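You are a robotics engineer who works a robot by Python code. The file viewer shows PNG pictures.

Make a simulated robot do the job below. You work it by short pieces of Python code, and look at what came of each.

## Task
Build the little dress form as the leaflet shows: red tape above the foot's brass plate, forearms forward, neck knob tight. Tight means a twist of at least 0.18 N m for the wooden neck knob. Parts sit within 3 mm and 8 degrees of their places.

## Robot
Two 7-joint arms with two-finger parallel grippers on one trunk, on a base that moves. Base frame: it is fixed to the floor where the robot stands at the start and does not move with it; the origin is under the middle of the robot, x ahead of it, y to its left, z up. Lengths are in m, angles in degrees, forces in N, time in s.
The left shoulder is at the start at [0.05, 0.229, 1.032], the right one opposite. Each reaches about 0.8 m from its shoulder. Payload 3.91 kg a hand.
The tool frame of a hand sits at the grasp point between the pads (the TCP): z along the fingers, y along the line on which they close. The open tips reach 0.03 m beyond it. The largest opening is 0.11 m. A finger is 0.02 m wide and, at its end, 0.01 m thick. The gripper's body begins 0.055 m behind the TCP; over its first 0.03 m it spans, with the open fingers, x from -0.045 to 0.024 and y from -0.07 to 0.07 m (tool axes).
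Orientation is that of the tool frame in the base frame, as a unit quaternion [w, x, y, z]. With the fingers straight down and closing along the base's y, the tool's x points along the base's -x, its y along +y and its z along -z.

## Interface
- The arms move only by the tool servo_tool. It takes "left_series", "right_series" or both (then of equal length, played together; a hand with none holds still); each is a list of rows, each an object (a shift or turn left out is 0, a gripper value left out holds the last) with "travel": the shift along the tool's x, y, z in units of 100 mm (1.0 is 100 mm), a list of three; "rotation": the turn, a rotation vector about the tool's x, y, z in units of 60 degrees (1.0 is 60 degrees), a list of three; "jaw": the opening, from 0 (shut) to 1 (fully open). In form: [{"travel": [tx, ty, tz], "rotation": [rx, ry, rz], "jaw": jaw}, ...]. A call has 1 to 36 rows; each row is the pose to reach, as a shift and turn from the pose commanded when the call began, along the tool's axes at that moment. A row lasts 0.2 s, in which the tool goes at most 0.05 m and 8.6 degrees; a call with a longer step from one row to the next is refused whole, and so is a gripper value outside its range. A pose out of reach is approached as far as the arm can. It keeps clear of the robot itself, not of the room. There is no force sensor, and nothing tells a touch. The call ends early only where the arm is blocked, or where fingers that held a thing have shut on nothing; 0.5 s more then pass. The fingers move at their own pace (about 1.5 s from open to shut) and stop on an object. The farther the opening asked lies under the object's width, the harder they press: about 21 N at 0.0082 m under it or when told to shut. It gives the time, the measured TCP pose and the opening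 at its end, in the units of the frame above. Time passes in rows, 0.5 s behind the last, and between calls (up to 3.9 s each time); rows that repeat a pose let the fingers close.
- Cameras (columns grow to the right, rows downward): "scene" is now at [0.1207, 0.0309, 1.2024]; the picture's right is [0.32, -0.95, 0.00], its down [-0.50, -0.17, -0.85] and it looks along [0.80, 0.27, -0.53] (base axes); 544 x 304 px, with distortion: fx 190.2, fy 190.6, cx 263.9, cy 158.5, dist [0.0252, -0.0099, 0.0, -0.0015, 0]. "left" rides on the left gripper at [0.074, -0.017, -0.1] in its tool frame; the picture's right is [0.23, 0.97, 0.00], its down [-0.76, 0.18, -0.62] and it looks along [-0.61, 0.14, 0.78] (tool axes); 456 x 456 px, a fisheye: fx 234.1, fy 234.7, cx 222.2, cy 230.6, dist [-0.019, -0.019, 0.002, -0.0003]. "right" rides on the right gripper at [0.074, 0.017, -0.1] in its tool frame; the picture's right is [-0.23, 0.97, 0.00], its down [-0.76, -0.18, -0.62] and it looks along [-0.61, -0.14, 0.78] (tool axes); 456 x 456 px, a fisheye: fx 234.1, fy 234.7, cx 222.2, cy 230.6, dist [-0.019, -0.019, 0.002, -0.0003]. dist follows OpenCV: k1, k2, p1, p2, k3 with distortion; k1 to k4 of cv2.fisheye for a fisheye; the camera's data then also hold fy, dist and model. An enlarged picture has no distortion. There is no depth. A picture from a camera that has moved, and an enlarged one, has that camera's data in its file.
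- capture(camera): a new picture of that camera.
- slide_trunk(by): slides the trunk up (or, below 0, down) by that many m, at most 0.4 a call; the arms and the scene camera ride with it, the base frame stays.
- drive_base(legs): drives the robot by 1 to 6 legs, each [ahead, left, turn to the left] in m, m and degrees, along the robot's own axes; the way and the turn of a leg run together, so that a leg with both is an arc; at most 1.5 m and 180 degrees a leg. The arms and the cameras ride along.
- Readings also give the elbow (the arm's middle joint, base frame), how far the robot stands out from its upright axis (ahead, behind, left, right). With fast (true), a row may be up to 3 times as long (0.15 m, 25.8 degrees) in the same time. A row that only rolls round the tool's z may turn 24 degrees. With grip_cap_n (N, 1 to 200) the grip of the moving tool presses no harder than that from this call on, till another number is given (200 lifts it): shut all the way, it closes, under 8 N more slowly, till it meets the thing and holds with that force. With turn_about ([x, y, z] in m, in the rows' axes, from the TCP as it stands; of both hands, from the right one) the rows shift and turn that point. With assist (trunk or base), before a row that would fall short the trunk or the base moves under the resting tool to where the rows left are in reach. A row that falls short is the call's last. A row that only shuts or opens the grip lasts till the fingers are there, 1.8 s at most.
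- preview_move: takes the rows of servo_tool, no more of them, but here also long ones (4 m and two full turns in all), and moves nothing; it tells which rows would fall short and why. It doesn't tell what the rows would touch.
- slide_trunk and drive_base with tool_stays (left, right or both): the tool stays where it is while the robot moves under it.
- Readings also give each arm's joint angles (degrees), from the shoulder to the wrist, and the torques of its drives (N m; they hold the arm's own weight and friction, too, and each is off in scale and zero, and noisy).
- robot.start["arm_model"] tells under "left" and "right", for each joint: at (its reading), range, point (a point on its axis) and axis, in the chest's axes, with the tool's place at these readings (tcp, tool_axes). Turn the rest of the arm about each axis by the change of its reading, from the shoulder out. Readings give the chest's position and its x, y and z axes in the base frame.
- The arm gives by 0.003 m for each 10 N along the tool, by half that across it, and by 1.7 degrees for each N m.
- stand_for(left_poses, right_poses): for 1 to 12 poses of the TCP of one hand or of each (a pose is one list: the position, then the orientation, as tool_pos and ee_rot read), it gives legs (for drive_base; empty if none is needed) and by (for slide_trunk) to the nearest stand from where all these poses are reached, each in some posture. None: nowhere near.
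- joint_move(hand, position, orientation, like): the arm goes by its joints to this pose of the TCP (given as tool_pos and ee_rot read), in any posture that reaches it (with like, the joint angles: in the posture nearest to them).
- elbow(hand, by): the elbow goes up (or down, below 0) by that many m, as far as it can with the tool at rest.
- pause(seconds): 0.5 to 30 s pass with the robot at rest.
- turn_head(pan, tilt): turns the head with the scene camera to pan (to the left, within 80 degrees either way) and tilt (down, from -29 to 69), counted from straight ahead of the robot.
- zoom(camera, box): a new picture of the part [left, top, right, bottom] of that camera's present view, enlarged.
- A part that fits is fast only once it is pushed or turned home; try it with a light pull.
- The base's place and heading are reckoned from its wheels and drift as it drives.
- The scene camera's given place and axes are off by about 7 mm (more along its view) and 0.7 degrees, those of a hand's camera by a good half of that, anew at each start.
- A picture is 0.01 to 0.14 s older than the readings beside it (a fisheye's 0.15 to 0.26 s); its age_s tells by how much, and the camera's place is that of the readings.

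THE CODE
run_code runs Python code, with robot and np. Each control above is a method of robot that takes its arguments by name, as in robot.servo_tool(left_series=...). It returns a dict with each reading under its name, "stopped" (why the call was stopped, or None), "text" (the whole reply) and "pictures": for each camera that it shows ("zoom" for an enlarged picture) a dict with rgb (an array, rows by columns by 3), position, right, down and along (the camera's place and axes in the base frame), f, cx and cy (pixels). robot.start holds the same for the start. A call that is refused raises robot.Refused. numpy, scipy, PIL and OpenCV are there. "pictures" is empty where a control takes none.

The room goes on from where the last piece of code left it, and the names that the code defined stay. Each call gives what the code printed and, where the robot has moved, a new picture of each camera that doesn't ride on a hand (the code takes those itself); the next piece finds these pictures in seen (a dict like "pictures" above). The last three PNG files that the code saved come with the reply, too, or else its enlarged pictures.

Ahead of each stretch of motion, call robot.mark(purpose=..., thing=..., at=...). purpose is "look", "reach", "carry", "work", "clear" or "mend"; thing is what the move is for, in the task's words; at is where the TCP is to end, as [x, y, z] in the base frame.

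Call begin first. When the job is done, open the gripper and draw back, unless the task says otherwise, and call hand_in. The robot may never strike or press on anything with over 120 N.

Request:
begin()

```text
The code runs in /workdir/runs/start0.
t: 0.0
left_tool_pos: [0.3466, 0.351, 1.0779]
left_ee_rot: [0.0, -0.001, 1.0, 0.0]
left_grip_width: 0.1101
left_joint angles: [-4.3, 124.0, 27.5, 106.4, 129.0, -98.4, 29.2]
left_joint torques: [6.98, 5.12, 6.03, -2.19, -0.09, 0.07, 0.02]
left_elbow: [0.0797, 0.4828, 1.2089]
right_tool_pos: [0.4611, -0.0211, 1.0995]
right_ee_rot: [0.0, -0.002, 1.0, 0.001]
right_grip_width: 0.11
right_joint angles: [112.9, 8.8, -74.5, 67.8, -74.5, 115.2, -114.4]
right_joint torques: [13.32, 2.56, 4.38, -1.25, 0.15, 0.01, -0.02]
right_elbow: [0.3364, -0.2593, 1.1541]
trunk travel left (down, up): [-0.252, 0.251]
robot x, y, heading: [0.0022, -0.0019, 0.1]
stands out: [0.507, 0.295, 0.555, 0.327]
chest position: [-0.0007, -0.0003, 1.0334]
chest axes: [[1.0, 0.0, 0.0], [0.0, 1.0, 0.0], [0.0, 0.0, 1.0]]
head pan, tilt: [18.7, 32.2]
at 0 s; pictures: scene
```

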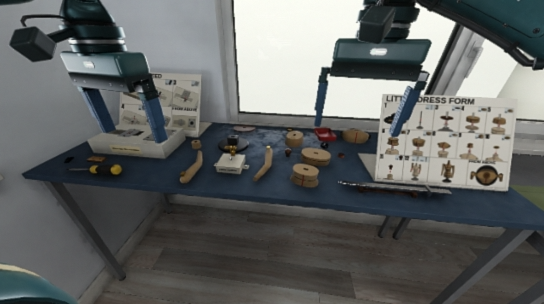

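```python
from PIL import Image
import json
print(robot.start.keys())
print(robot.start['arm_model'])
def save(p,name,scale=1):
    im=Image.fromarray(p['rgb'])
    if scale!=1: im=im.resize((int(im.width*scale),int(im.height*scale)),Image.LANCZOS)
    im.save(name)
z=robot.zoom(camera='scene',box=[370,85,520,200]);p=z['pictures']['zoom'];print({k:v for k,v in p.items() if k!='rgb'},p['rgb'].shape);save(p,'a.png')
z=robot.zoom(camera='scene',box=[170,110,380,200]);p=z['pictures']['zoom'];save(p,'b.png')
z=robot.zoom(camera='scene',box=[50,65,220,190]);p=z['pictures']['zoom'];save(p,'c.png')
```

```text
dict_keys(['stopped', 'text', 't', 'left_tool_pos', 'left_ee_rot', 'left_grip_width', 'left_joint angles', 'left_joint torques', 'left_elbow', 'right_tool_pos', 'right_ee_rot', 'right_grip_width', 'right_joint angles', 'right_joint torques', 'right_elbow', 'trunk travel left (down, up)', 'robot x, y, heading', 'stands out', 'chest position', 'chest axes', 'head pan, tilt', 'pictures', 'arm_model'])
{'left': {'at': [-4.27, 123.95, 27.51, 106.37, 129.04, -98.36, 29.21], 'range': [[-66.0, 170.0], [-23.0, 147.0], [-147.0, 147.0], [2.0, 144.0], [-164.0, 164.0], [-115.0, 115.0], [-172.0, 172.0]], 'point': [[0.05, 0.1646, 0.0], [0.05, 0.229, 0.0], [0.0539, 0.3061, 0.0518], [0.0812, 0.481, 0.179], [0.1701, 0.4493, 0.2055], [0.3464, 0.3511, 0.2353], [0.3465, 0.3511, 0.1803]], 'axis': [[0.0, -1.0, 0.0], [0.9972, 0.0, -0.0745], [-0.0416, -0.8295, -0.5569], [0.4057, 0.4953, -0.7681], [-0.8643, 0.4812, -0.1462], [-0.4864, -0.8737, -0.0005], [-0.001, 0.0, 1.0]], 'slides': [False, False, False, False, False, False, False], 'tcp': [0.3466, 0.3511, 0.0453], 'tool_axes': [[-1.0, -0.0019, -0.001], [-0.0019, 1.0, 0.0], [0.001, 0.0, -1.0]]}, 'right': {'at': [112.87, 8.81, -74.54, 67.82, -74.53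, 115.16, -114.37], 'range': [[-66.0, 170.0], [-23.0, 147.0], [-147.0, 147.0], [2.0, 144.0], [-164.0, 164.0], [-115.0, 115.0], [-172.0, 172.0]], 'point': [[0.05, -0.1646, 0.0], [0.05, -0.229, 0.0], [0.1347, -0.2432, 0.0357], [0.3329, -0.2574, 0.1251], [0.3854, -0.1883, 0.1708], [0.4617, -0.0202, 0.2576], [0.4617, -0.0202, 0.2026]], 'axis': [[0.0, -1.0, 0.0], [0.3886, 0.0, -0.9214], [0.9105, -0.1532, 0.384], [-0.4122, -0.2633, 0.8722], [0.3738, 0.8242, 0.4255], [-0.9107, 0.413, 0.0001], [0.0001, 0.0003, -1.0]], 'slides': [False, False, False, False, False, False, False], 'tcp': [0.4617, -0.0202, 0.0676], 'tool_axes': [[-1.0, 0.0004, -0.0001], [0.0004, 1.0, 0.0003], [0.0001, 0.0003, -1.0]]}}
{'position': array([0.1207, 0.0309, 1.2024]), 'right': array([ 0.3205, -0.9473,  0.    ]), 'down': array([-0.5044, -0.1707, -0.8464]), 'along': array([ 0.8018,  0.2713, -0.5325]), 'f': 512.6, 'cx': -213.3, 'cy': 196.1, 'age_s': 0.029} (307, 544, 3)
at 0 s; pictures: a.png, b.png, c.png
```

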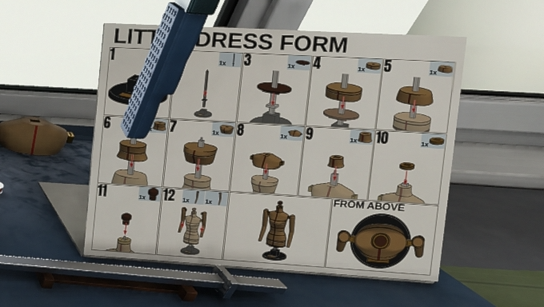

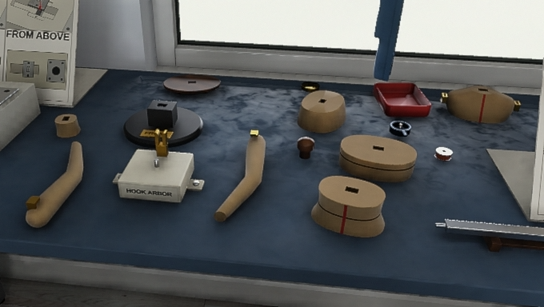

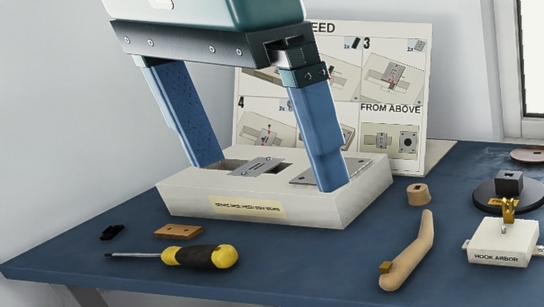

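```python
def zm(box,name=None,cam='scene',scale=2):
    z=robot.zoom(camera=cam,box=box);p=z['pictures']['zoom']
    if name: save(p,name,scale)
    return p
zm([375,100,445,140],'a.png');zm([425,100,525,140],'b.png');zm([375,128,455,168],'c.png')
```

```text
at 0 s; pictures: a.png, b.png, c.png
```

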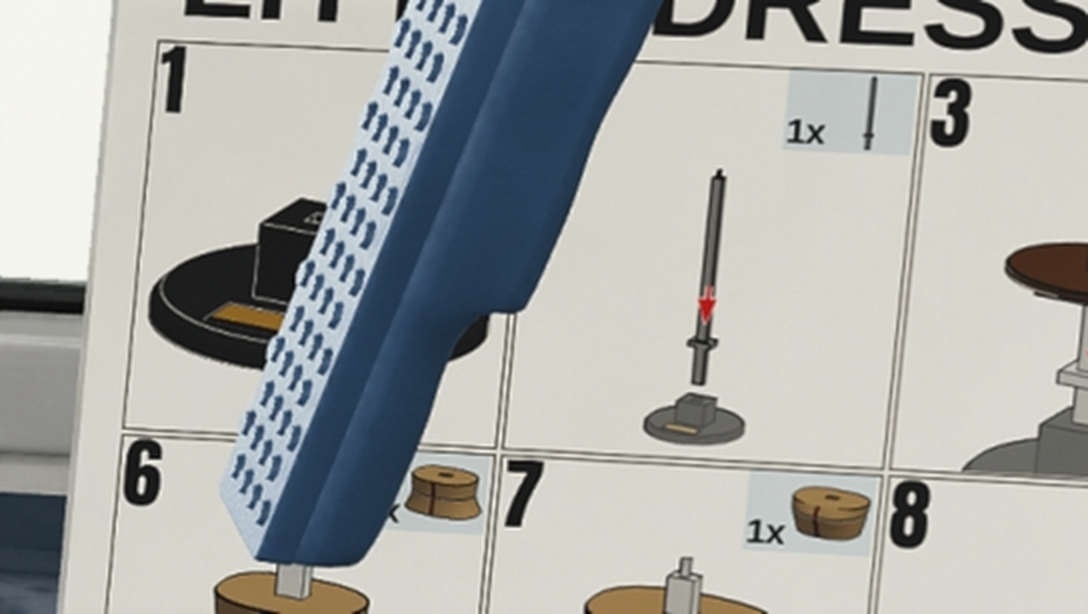

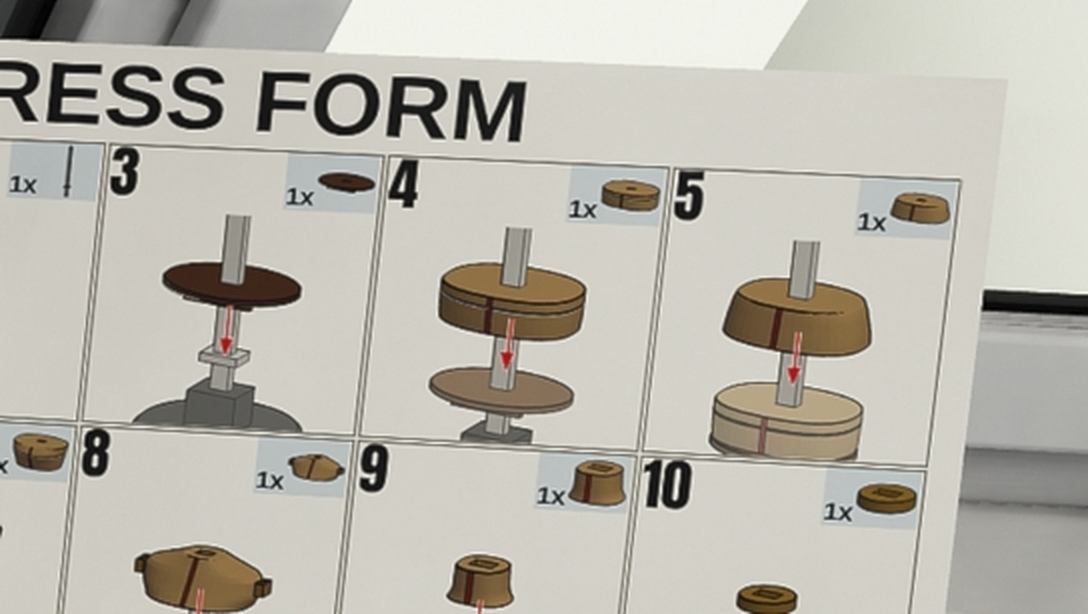

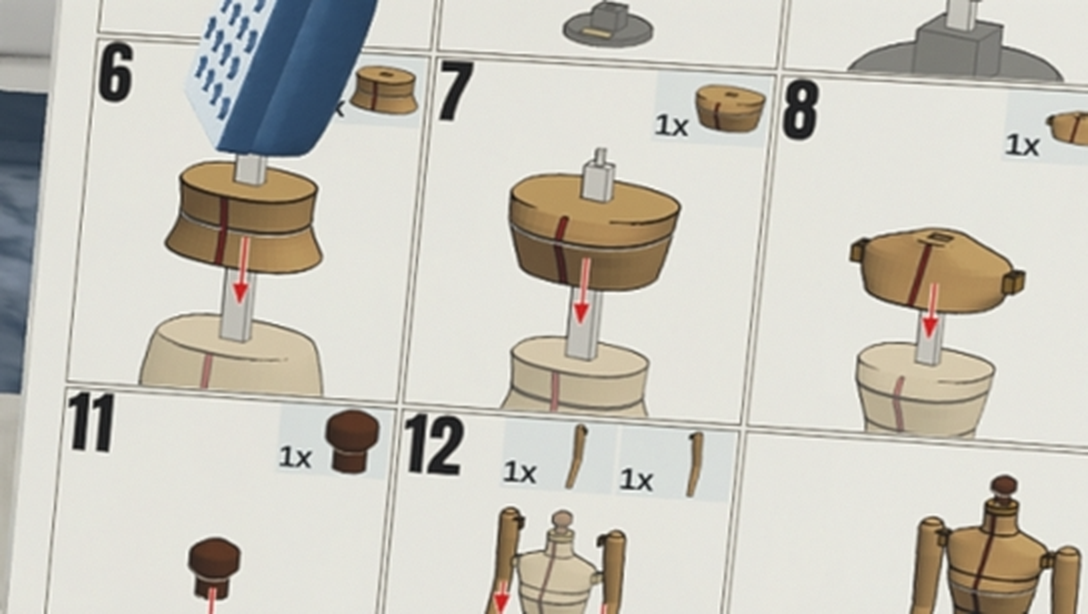

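```python
zm([440,128,520,168],'a.png');zm([372,150,442,190],'b.png');zm([435,155,515,195],'c.png')
```

```text
at 0 s; pictures: a.png, b.png, c.png
```

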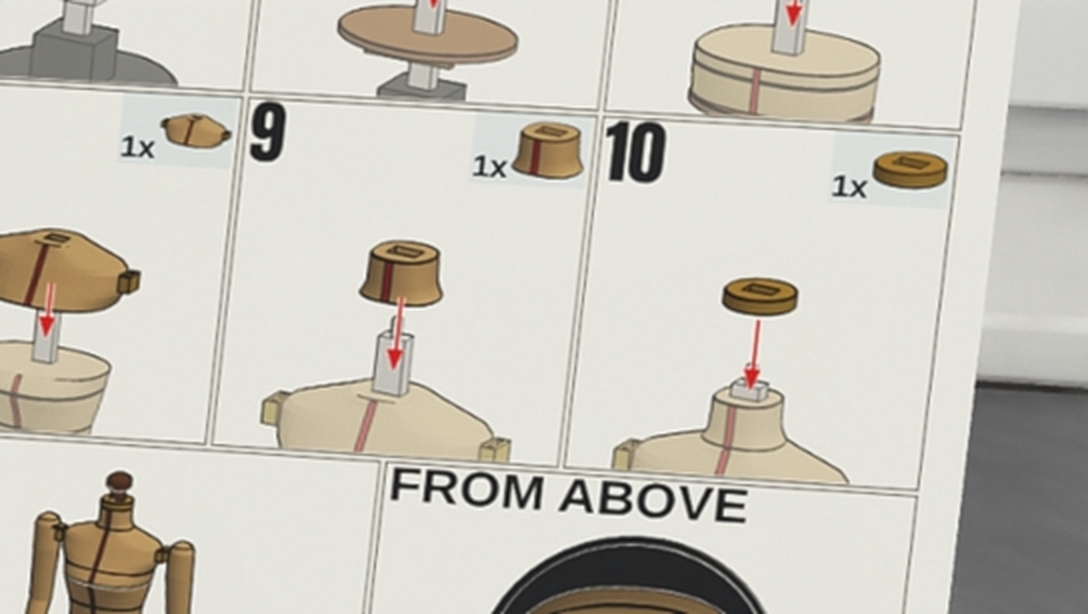

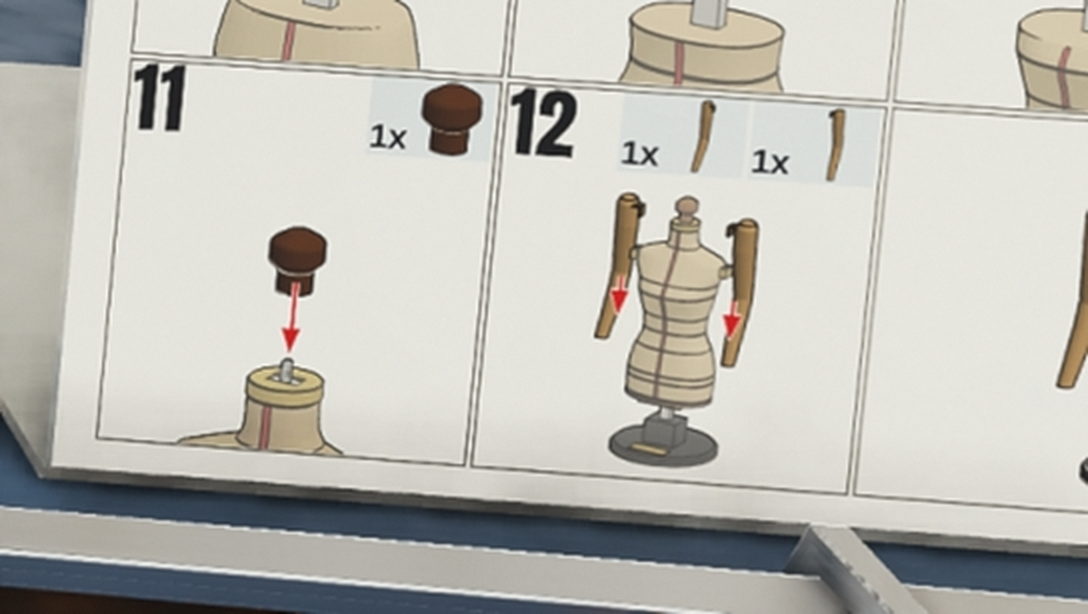

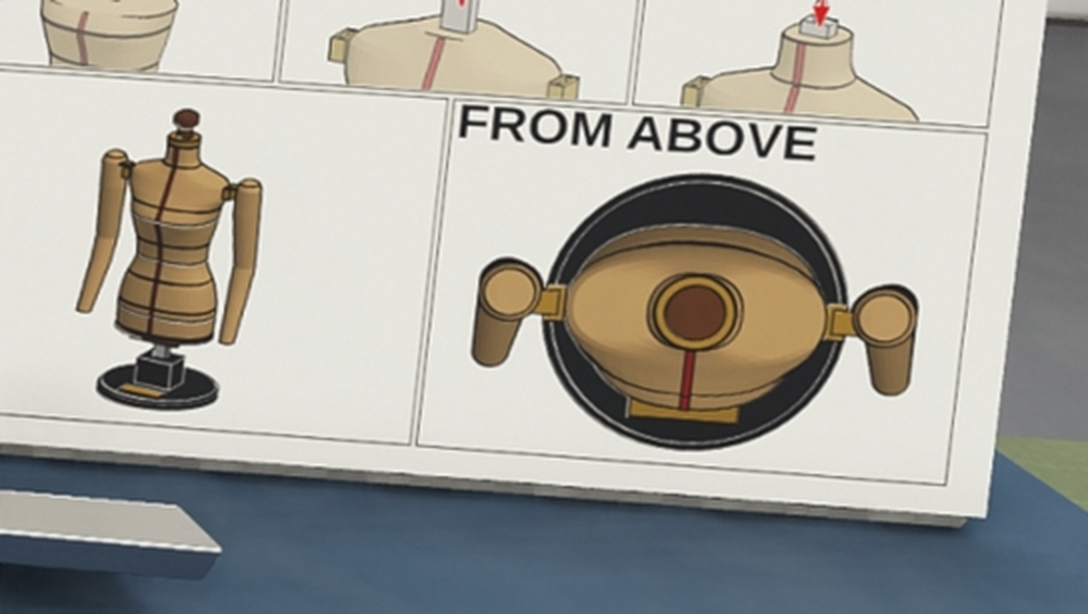

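```python
zm([180,115,270,185],'a.png');zm([260,120,350,190],'b.png');zm([330,165,460,205],'c.png')
```

```text
at 0 s; pictures: a.png, b.png, c.png
```

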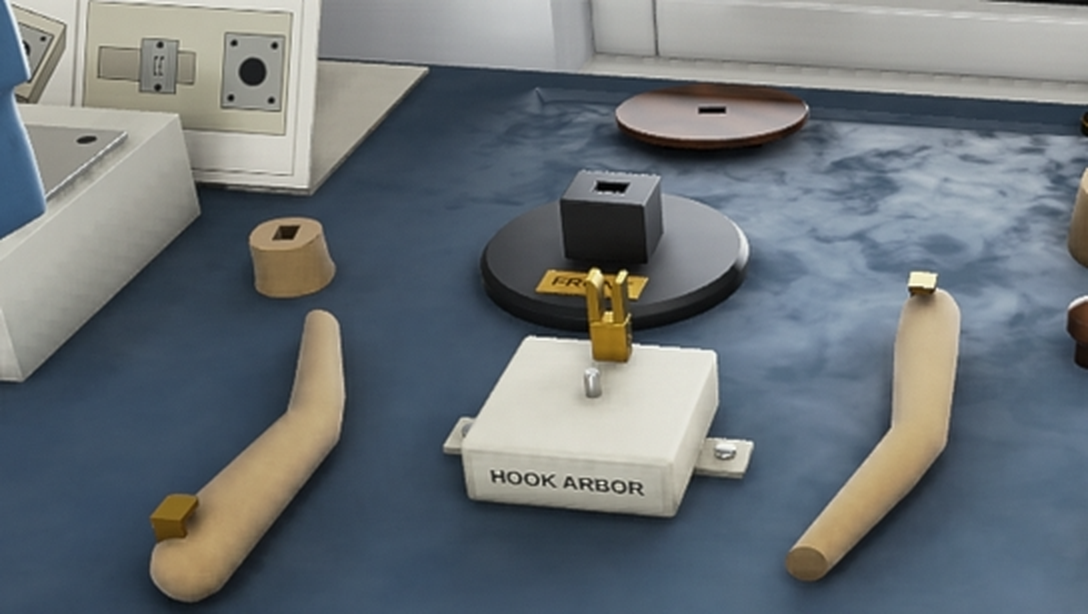

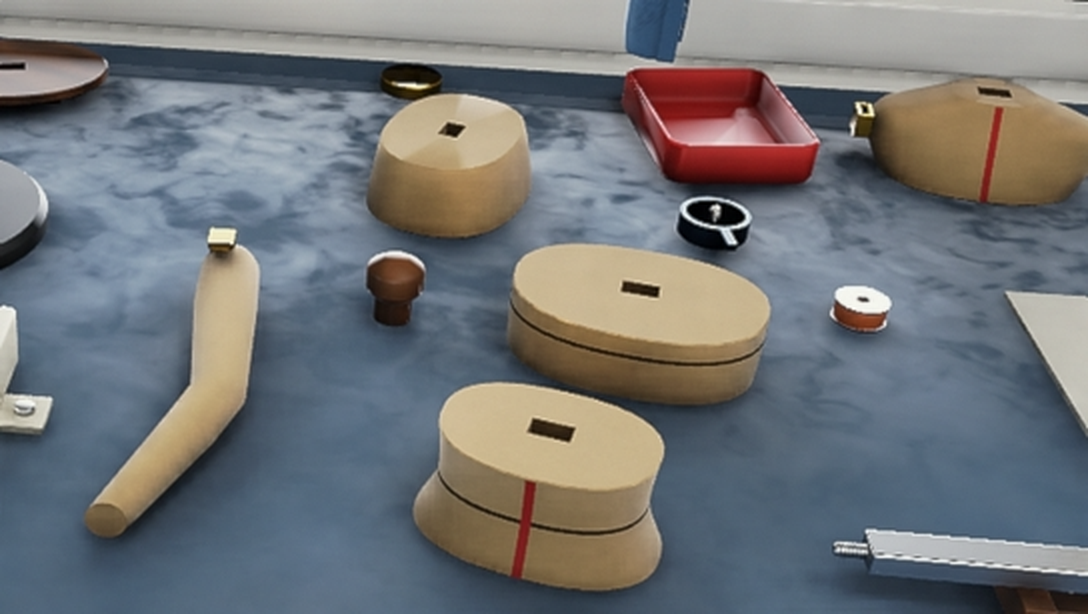

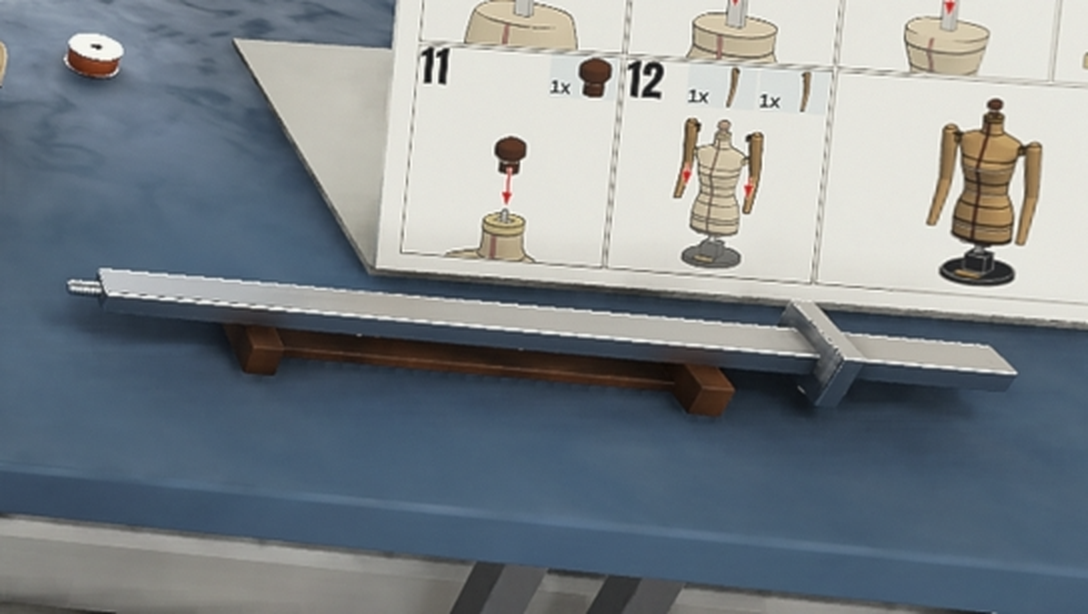

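```python
L0=robot.capture(camera='left')['pictures']['left'];R0=robot.capture(camera='right')['pictures']['right'];S0=robot.capture(camera='scene')['pictures']['scene']
save(L0,'a.png',2);save(R0,'b.png',2);save(S0,'c.png',2.5)
for p in (L0,R0,S0):print({k:v for k,v in p.items() if k!='rgb'})
```

```text
{'position': array([0.2728, 0.3332, 1.1779]), 'right': array([-2.298e-01,  9.732e-01,  5.000e-04]), 'down': array([0.7613, 0.1795, 0.6231]), 'along': array([ 0.6062,  0.1435, -0.7823]), 'f': 234.1, 'cx': 222.2, 'cy': 230.6, 'fy': 234.7, 'dist': array([-0.019 , -0.019 ,  0.002 , -0.0003]), 'model': 'fisheye', 'age_s': 0.237}
{'position': array([ 0.3888, -0.003 ,  1.2003]), 'right': array([ 0.2274,  0.9738, -0.001 ]), 'down': array([ 0.7613, -0.1772,  0.6237]), 'along': array([ 0.6072, -0.1426, -0.7817]), 'f': 234.1, 'cx': 222.2, 'cy': 230.6, 'fy': 234.7, 'dist': array([-0.019 , -0.019 ,  0.002 , -0.0003]), 'model': 'fisheye', 'age_s': 0.179}
{'position': array([0.1207, 0.0309, 1.2024]), 'right': array([ 0.3205, -0.9473,  0.    ]), 'down': array([-0.5044, -0.1707, -0.8464]), 'along': array([ 0.8018,  0.2713, -0.5325]), 'f': 190.2, 'cx': 263.9, 'cy': 158.5, 'fy': 190.6, 'dist': array([ 0.0252, -0.0099,  0.    , -0.0015,  0.    ]), 'model': 'radial', 'age_s': 0.029}
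at 0 s; pictures: a.png, b.png, c.png
```

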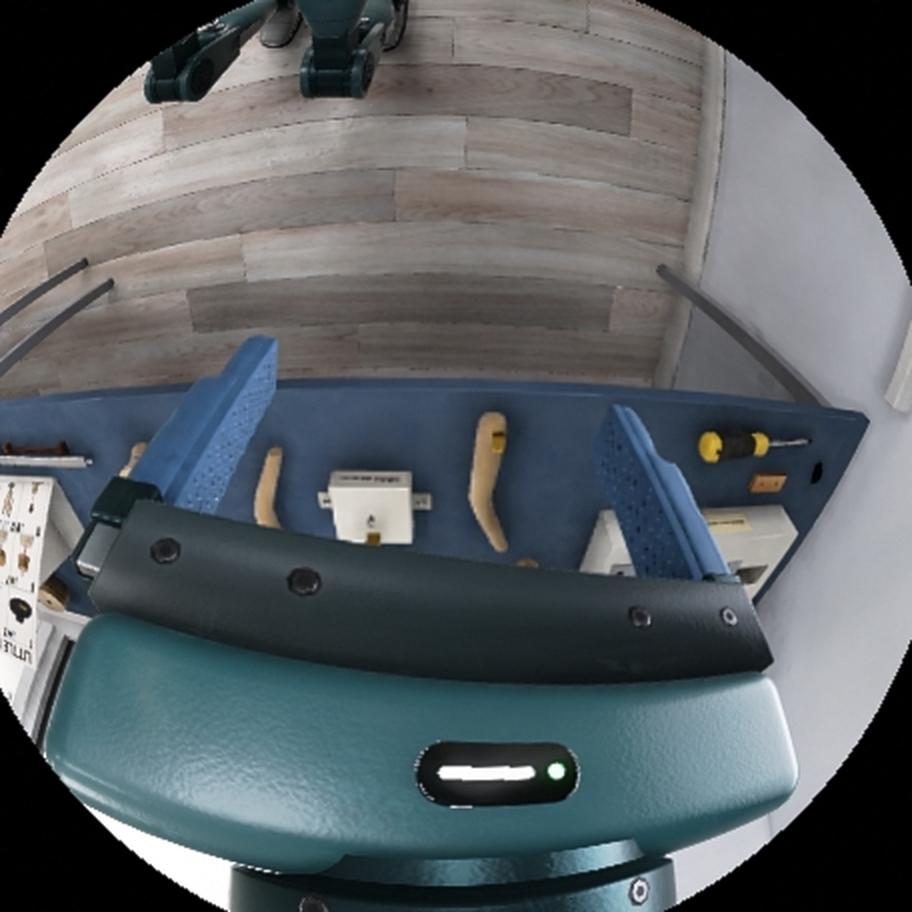

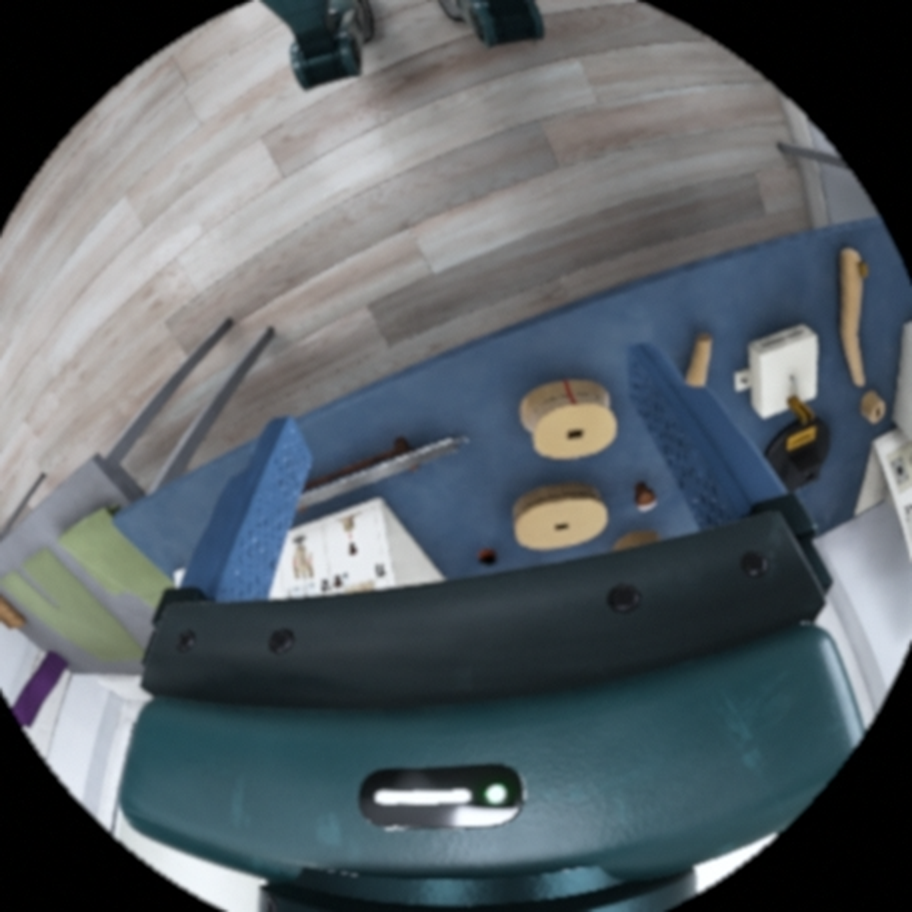

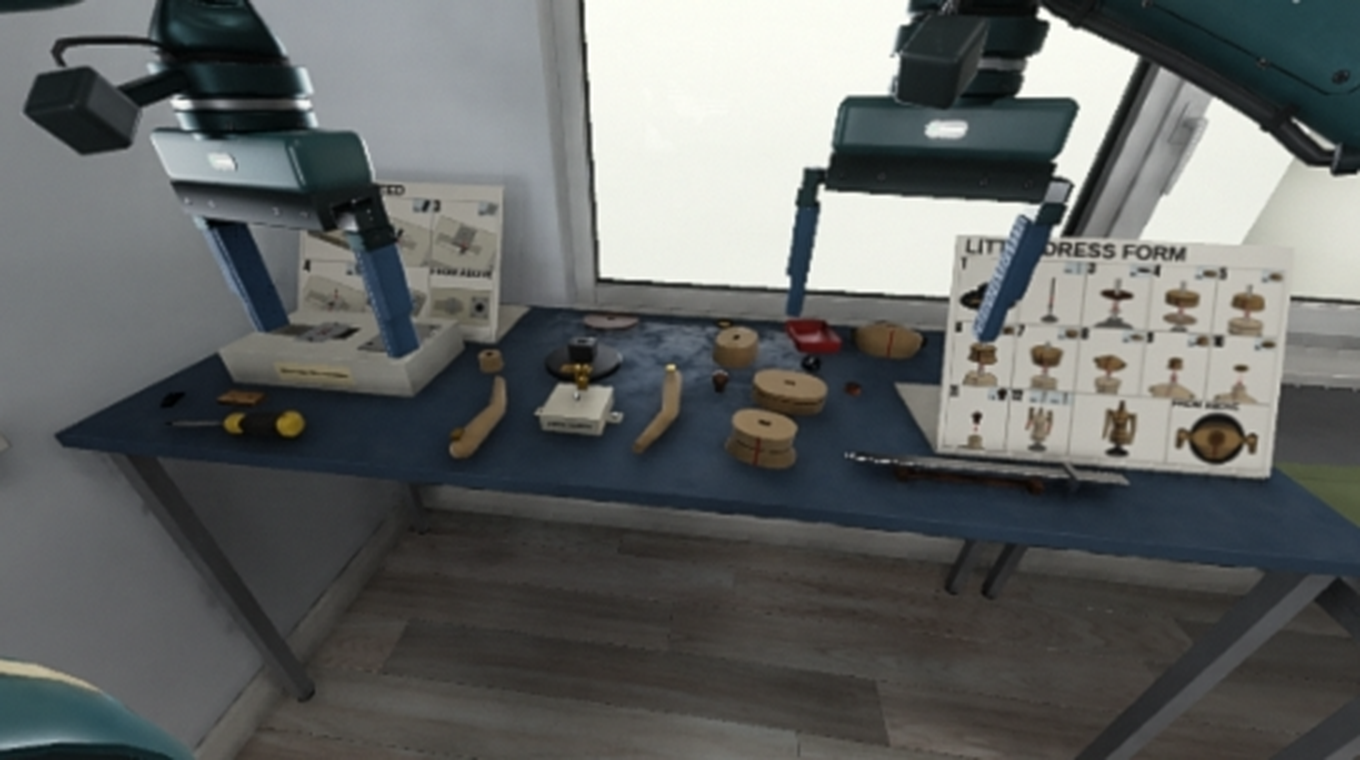

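```python
zm([0,210,110,340],'a.png','left',2);zm([230,170,350,290],'b.png','right',2);zm([300,115,390,165],'c.png')
```

```text
at 0 s; pictures: a.png, b.png, c.png
```

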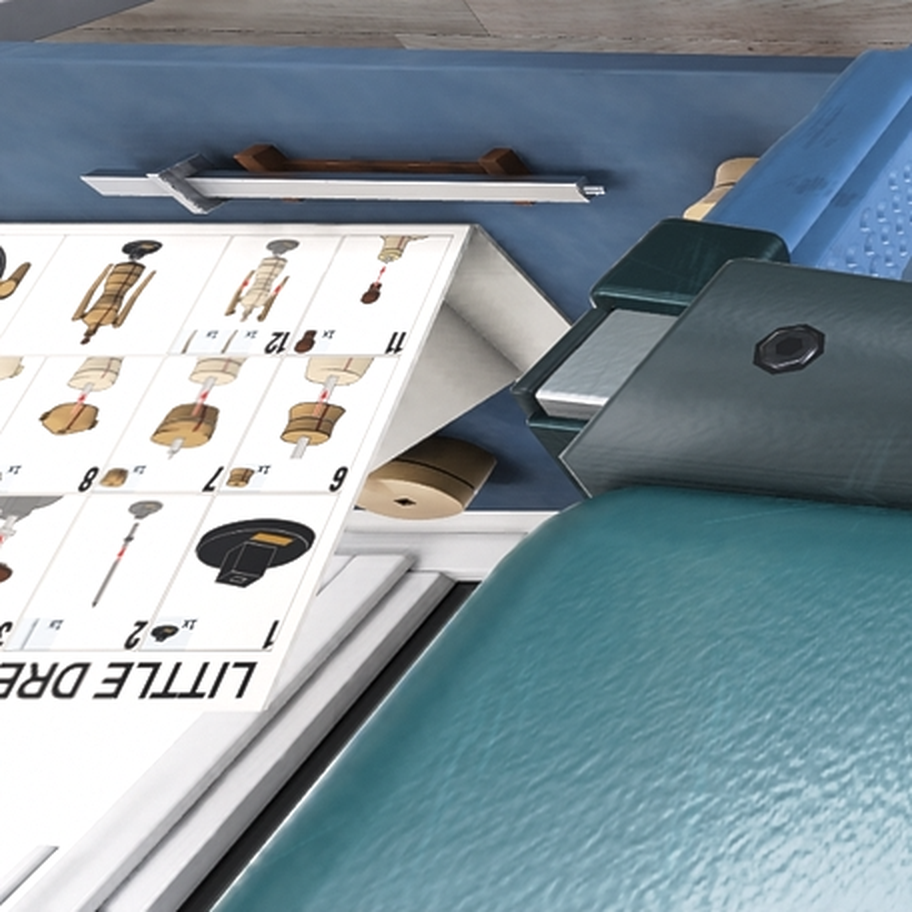

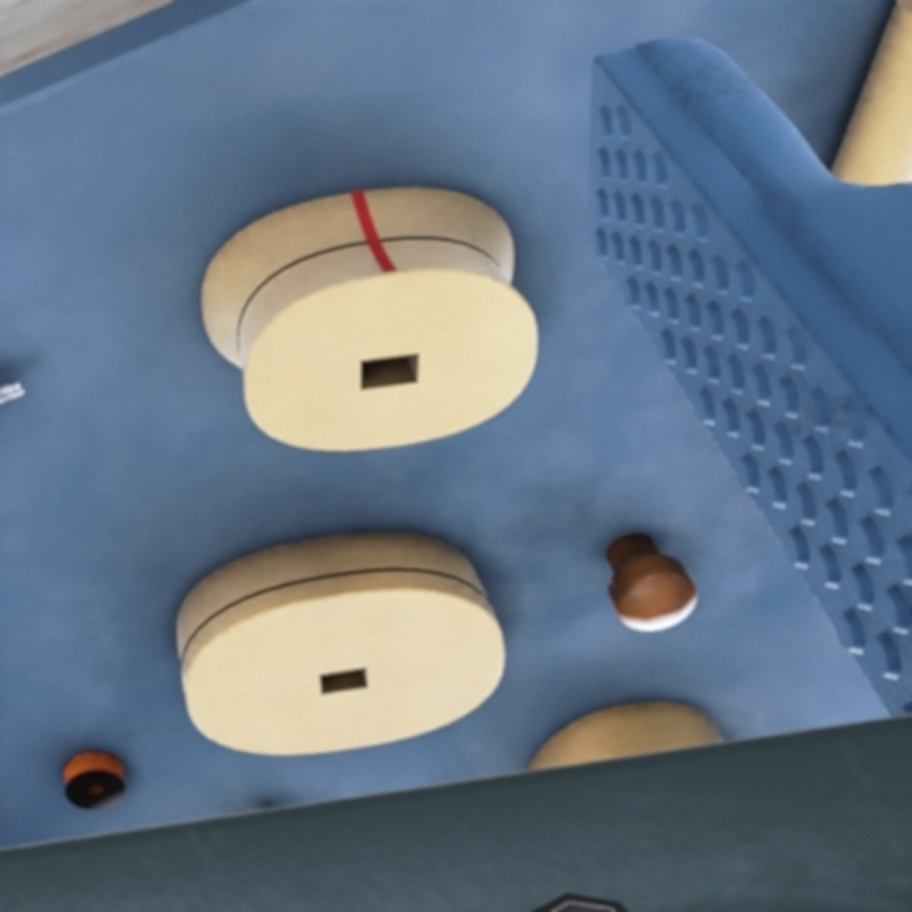

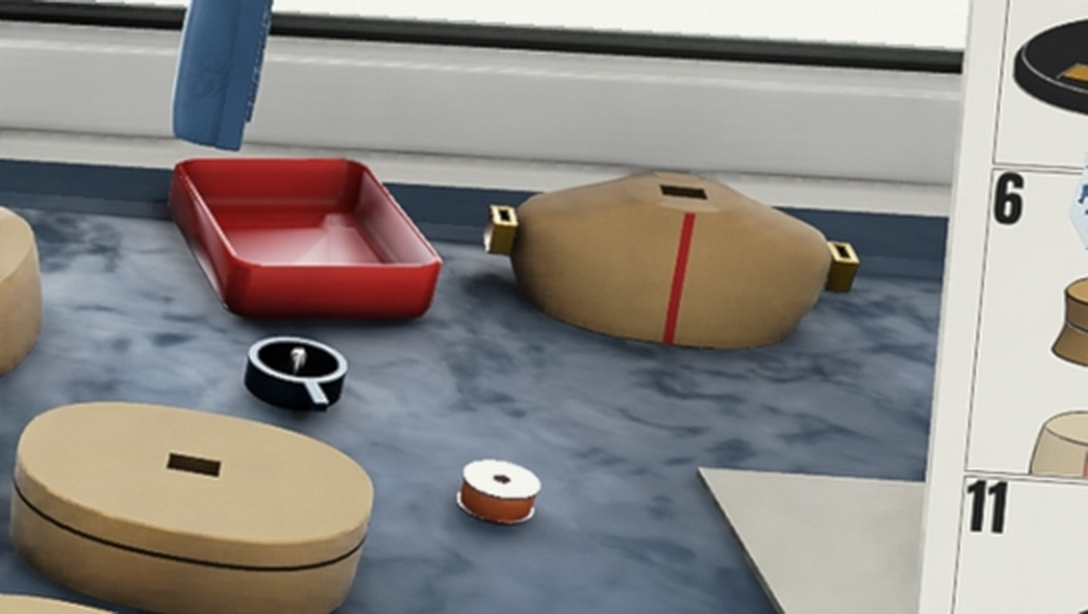

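```python
import cv2
from scipy.spatial.transform import Rotation as Rot
from scipy.optimize import least_squares
def camR(p):
    M=np.stack([p['right'],p['down'],p['along']],1)
    U,_,Vt=np.linalg.svd(M);return U@Vt
def ray_cam(p,uv):
    uv=np.array(uv,float).reshape(-1,1,2)
    K=np.array([[p['f'],0,p['cx']],[0,p.get('fy',p['f']),p['cy']],[0,0,1]])
    m=p.get('model')
    if m=='fisheye': xy=cv2.fisheye.undistortPoints(uv,K,np.array(p['dist'],float))
    elif m=='radial': xy=cv2.undistortPoints(uv,K,np.array(p['dist'],float))
    else: xy=cv2.undistortPoints(uv,K,None)
    xy=xy.reshape(-1,2);d=np.c_[xy,np.ones(len(xy))]
    return d/np.linalg.norm(d,axis=1)[:,None]
def ray(p,uv):
    return np.array(p['position'],float),(camR(p)@ray_cam(p,uv).T).T[0]
def onz(p,uv,z):
    o,d=ray(p,uv);return o+d*(z-o[2])/d[2]
def tri(rays):
    A=np.zeros((3,3));b=np.zeros(3)
    for o,d in rays:
        M=np.eye(3)-np.outer(d,d);A+=M;b+=M@o
    X=np.linalg.solve(A,b)
    return X,[float(np.linalg.norm(np.cross(X-o,d))) for o,d in rays]
def proj(p,X):
    X=np.array(X,float).reshape(-1,3);Xc=(X-p['position'])@camR(p)
    K=np.array([[p['f'],0,p['cx']],[0,p.get('fy',p['f']),p['cy']],[0,0,1]])
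    m=p.get('model')
    if m=='fisheye': uv,_=cv2.fisheye.projectPoints(Xc.reshape(-1,1,3),np.zeros(3),np.zeros(3),K,np.array(p['dist'],float))
    else: uv,_=cv2.projectPoints(Xc,np.zeros(3),np.zeros(3),K,np.array(p['dist'],float) if m=='radial' else None)
    return uv.reshape(-1,2)
np.set_printoptions(precision=4,suppress=True)
zR=zm([230,170,350,290],None,'right'); zS=zm([260,120,350,190]); zL=zm([0,210,110,340],None,'left'); zP=zm([330,165,460,205]); zS1=zm([180,115,270,185])
for p in (zR,zS,zL):print({k:v for k,v in p.items() if k!='rgb'},p['rgb'].shape)
h=lambda u,v:((u+.5)/2-.5,(v+.5)/2-.5)
print('waist hole',tri([ray(zR,h(389,371)),ray(zS,h(551,430))]))
print('hip hole',tri([ray(zR,h(343,681)),ray(zS,h(640,289))]))
print('tape bottom',tri([ray(zR,h(357,192)),ray(zS,h(517,578))]))
print('post tip',tri([ray(zL,h(604,190)),ray(zP,h(68,287))]))
```

```text
{'position': array([ 0.3888, -0.003 ,  1.2003]), 'right': array([ 0.2274,  0.9738, -0.001 ]), 'down': array([ 0.7613, -0.1772,  0.6237]), 'along': array([ 0.6072, -0.1426, -0.7817]), 'f': 762.0, 'cx': -25.7, 'cy': 230.2, 'age_s': 0.179} (456, 456, 3)
{'position': array([0.1207, 0.0309, 1.2024]), 'right': array([ 0.3205, -0.9473,  0.    ]), 'down': array([-0.5044, -0.1707, -0.8464]), 'along': array([ 0.8018,  0.2713, -0.5325]), 'f': 837.2, 'cx': 91.4, 'cy': 168.9, 'age_s': 0.029} (307, 544, 3)
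{'position': array([0.2728, 0.3332, 1.1779]), 'right': array([-0.2298,  0.9732,  0.0005]), 'down': array([0.7613, 0.1795, 0.6231]), 'along': array([ 0.6062,  0.1435, -0.7823]), 'f': 352.1, 'cx': 640.5, 'cy': 95.0, 'age_s': 0.237} (456, 456, 3)
waist hole (array([0.6826, 0.0667, 0.8173]), [4.642255435633302e-05, 4.642255435634526e-05])
hip hole (array([0.8381, 0.0452, 0.7997]), [0.00011494356020097408, 0.00011494356020090574])
tape bottom (array([0.6471, 0.0693, 0.7687]), [9.216544026279864e-05, 9.216544026276565e-05])
post tip (array([ 0.6652, -0.044 ,  0.8026]), [0.0027323919227843422, 0.0027323919227842945])
at 0 s; pictures: 022_zoom.png, 023_zoom.png, 024_zoom.png
```

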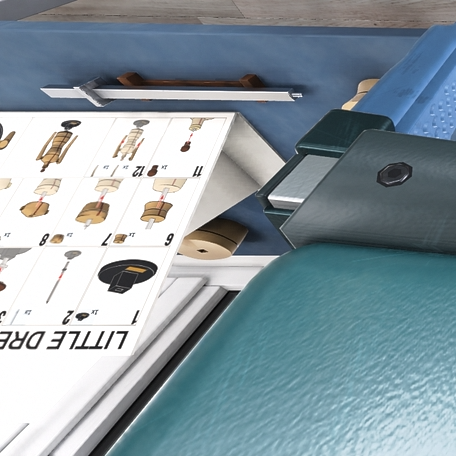

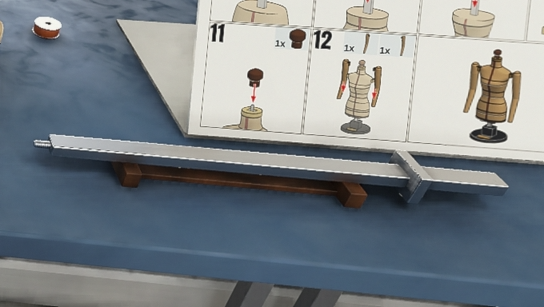

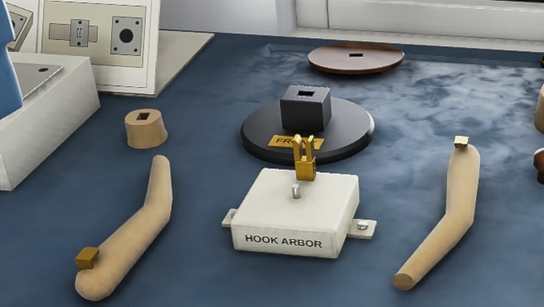

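```python
from PIL import ImageDraw
def ortho(ps,z,x0,x1,y0,y1,res=0.001,grid=0.05):
    xs=np.arange(x1,x0,-res);ys=np.arange(y1,y0,-res)
    X,Y=np.meshgrid(xs,ys,indexing='ij');P=np.c_[X.ravel(),Y.ravel(),np.full(X.size,z)]
    out=np.zeros(X.shape+(3,),np.uint8)
    for p in ps:
        uv=proj(p,P).astype(np.float32).reshape(X.shape+(2,))
        H,W=p['rgb'].shape[:2]
        ok=(uv[...,0]>=0)&(uv[...,0]<W-1)&(uv[...,1]>=0)&(uv[...,1]<H-1)&(((P-p['position'])@p['along']).reshape(X.shape)>0)
        im=cv2.remap(p['rgb'],uv[...,0],uv[...,1],cv2.INTER_CUBIC);out[ok]=im[ok]
    im=Image.fromarray(out);d=ImageDraw.Draw(im,'RGBA')
    if grid:
        for x in np.arange(np.ceil(x0/grid)*grid,x1,grid):
            v=(x1-x)/res;d.line([(0,v),(im.width,v)],fill=(255,255,0,70));d.text((0,v),f'{x:.3f}',fill=(255,255,0,255))
        for y in np.arange(np.ceil(y0/grid)*grid,y1,grid):
            u=(y1-y)/res;d.line([(u,0),(u,im.height)],fill=(255,255,0,70));d.text((u,0),f'{y:.3f}',fill=(255,255,0,255))
    return im
zS2=zm([300,115,390,165]);zS3=zm([50,65,220,190])
ortho([S0,zS3,zS2,zS1,zS,zP],0.767,0.5,1.25,-0.55,0.85).save('a.png')
```

```text
at 0 s; pictures: a.png
```

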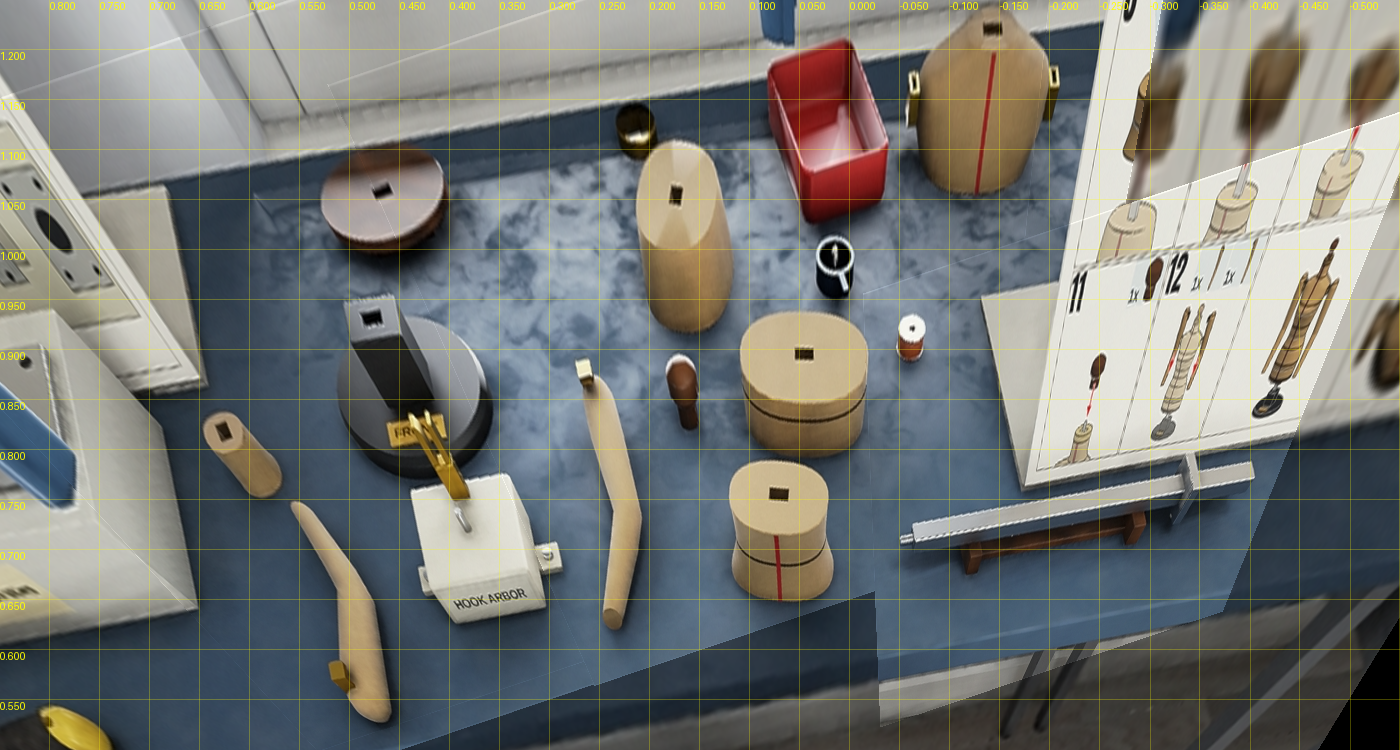

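```python
zB=zm([50,0,230,100],'a.png','left',2)
zP1=zm([335,172,385,200],'b.png');zP2=zm([410,175,460,203],'c.png')
print(zP1['f'],zP2['f'])
print('chest',onz(zL,h(403,503),0.82))
for uv in [(85,48),(168,48)]: print(onz(L0,uv,0.0),onz(L0,uv,0.3),onz(L0,uv,0.5))
for uv in [(162,42),(255,21)]: print(onz(R0,uv,0.0),onz(R0,uv,0.3),onz(R0,uv,0.5))
print(tri([ray(L0,(85,48)),ray(R0,(162,42))]),tri([ray(L0,(168,48)),ray(R0,(255,21))]))
```

```text
2090.2 2108.2
chest [ 1.1428 -0.3673  0.82  ]
[ 0.1644 -0.4297  0.    ] [ 0.192  -0.2354  0.3   ] [ 0.2104 -0.1059  0.5   ]
[0.1748 0.0478 0.    ] [0.1998 0.1205 0.3   ] [0.2164 0.1689 0.5   ]
[ 0.1256 -0.2408  0.    ] [ 0.1913 -0.1813  0.3   ] [ 0.2352 -0.1417  0.5   ]
[0.1226 0.2175 0.    ] [0.1891 0.1624 0.3   ] [0.2335 0.1257 0.5   ]
(array([ 0.2085, -0.1619,  0.409 ]), [0.006818134163406691, 0.0068181341634066875]) (array([0.2091, 0.1443, 0.3964]), [0.0013987393220431846, 0.0013987393220432167])
at 0 s; pictures: a.png, b.png, c.png
```

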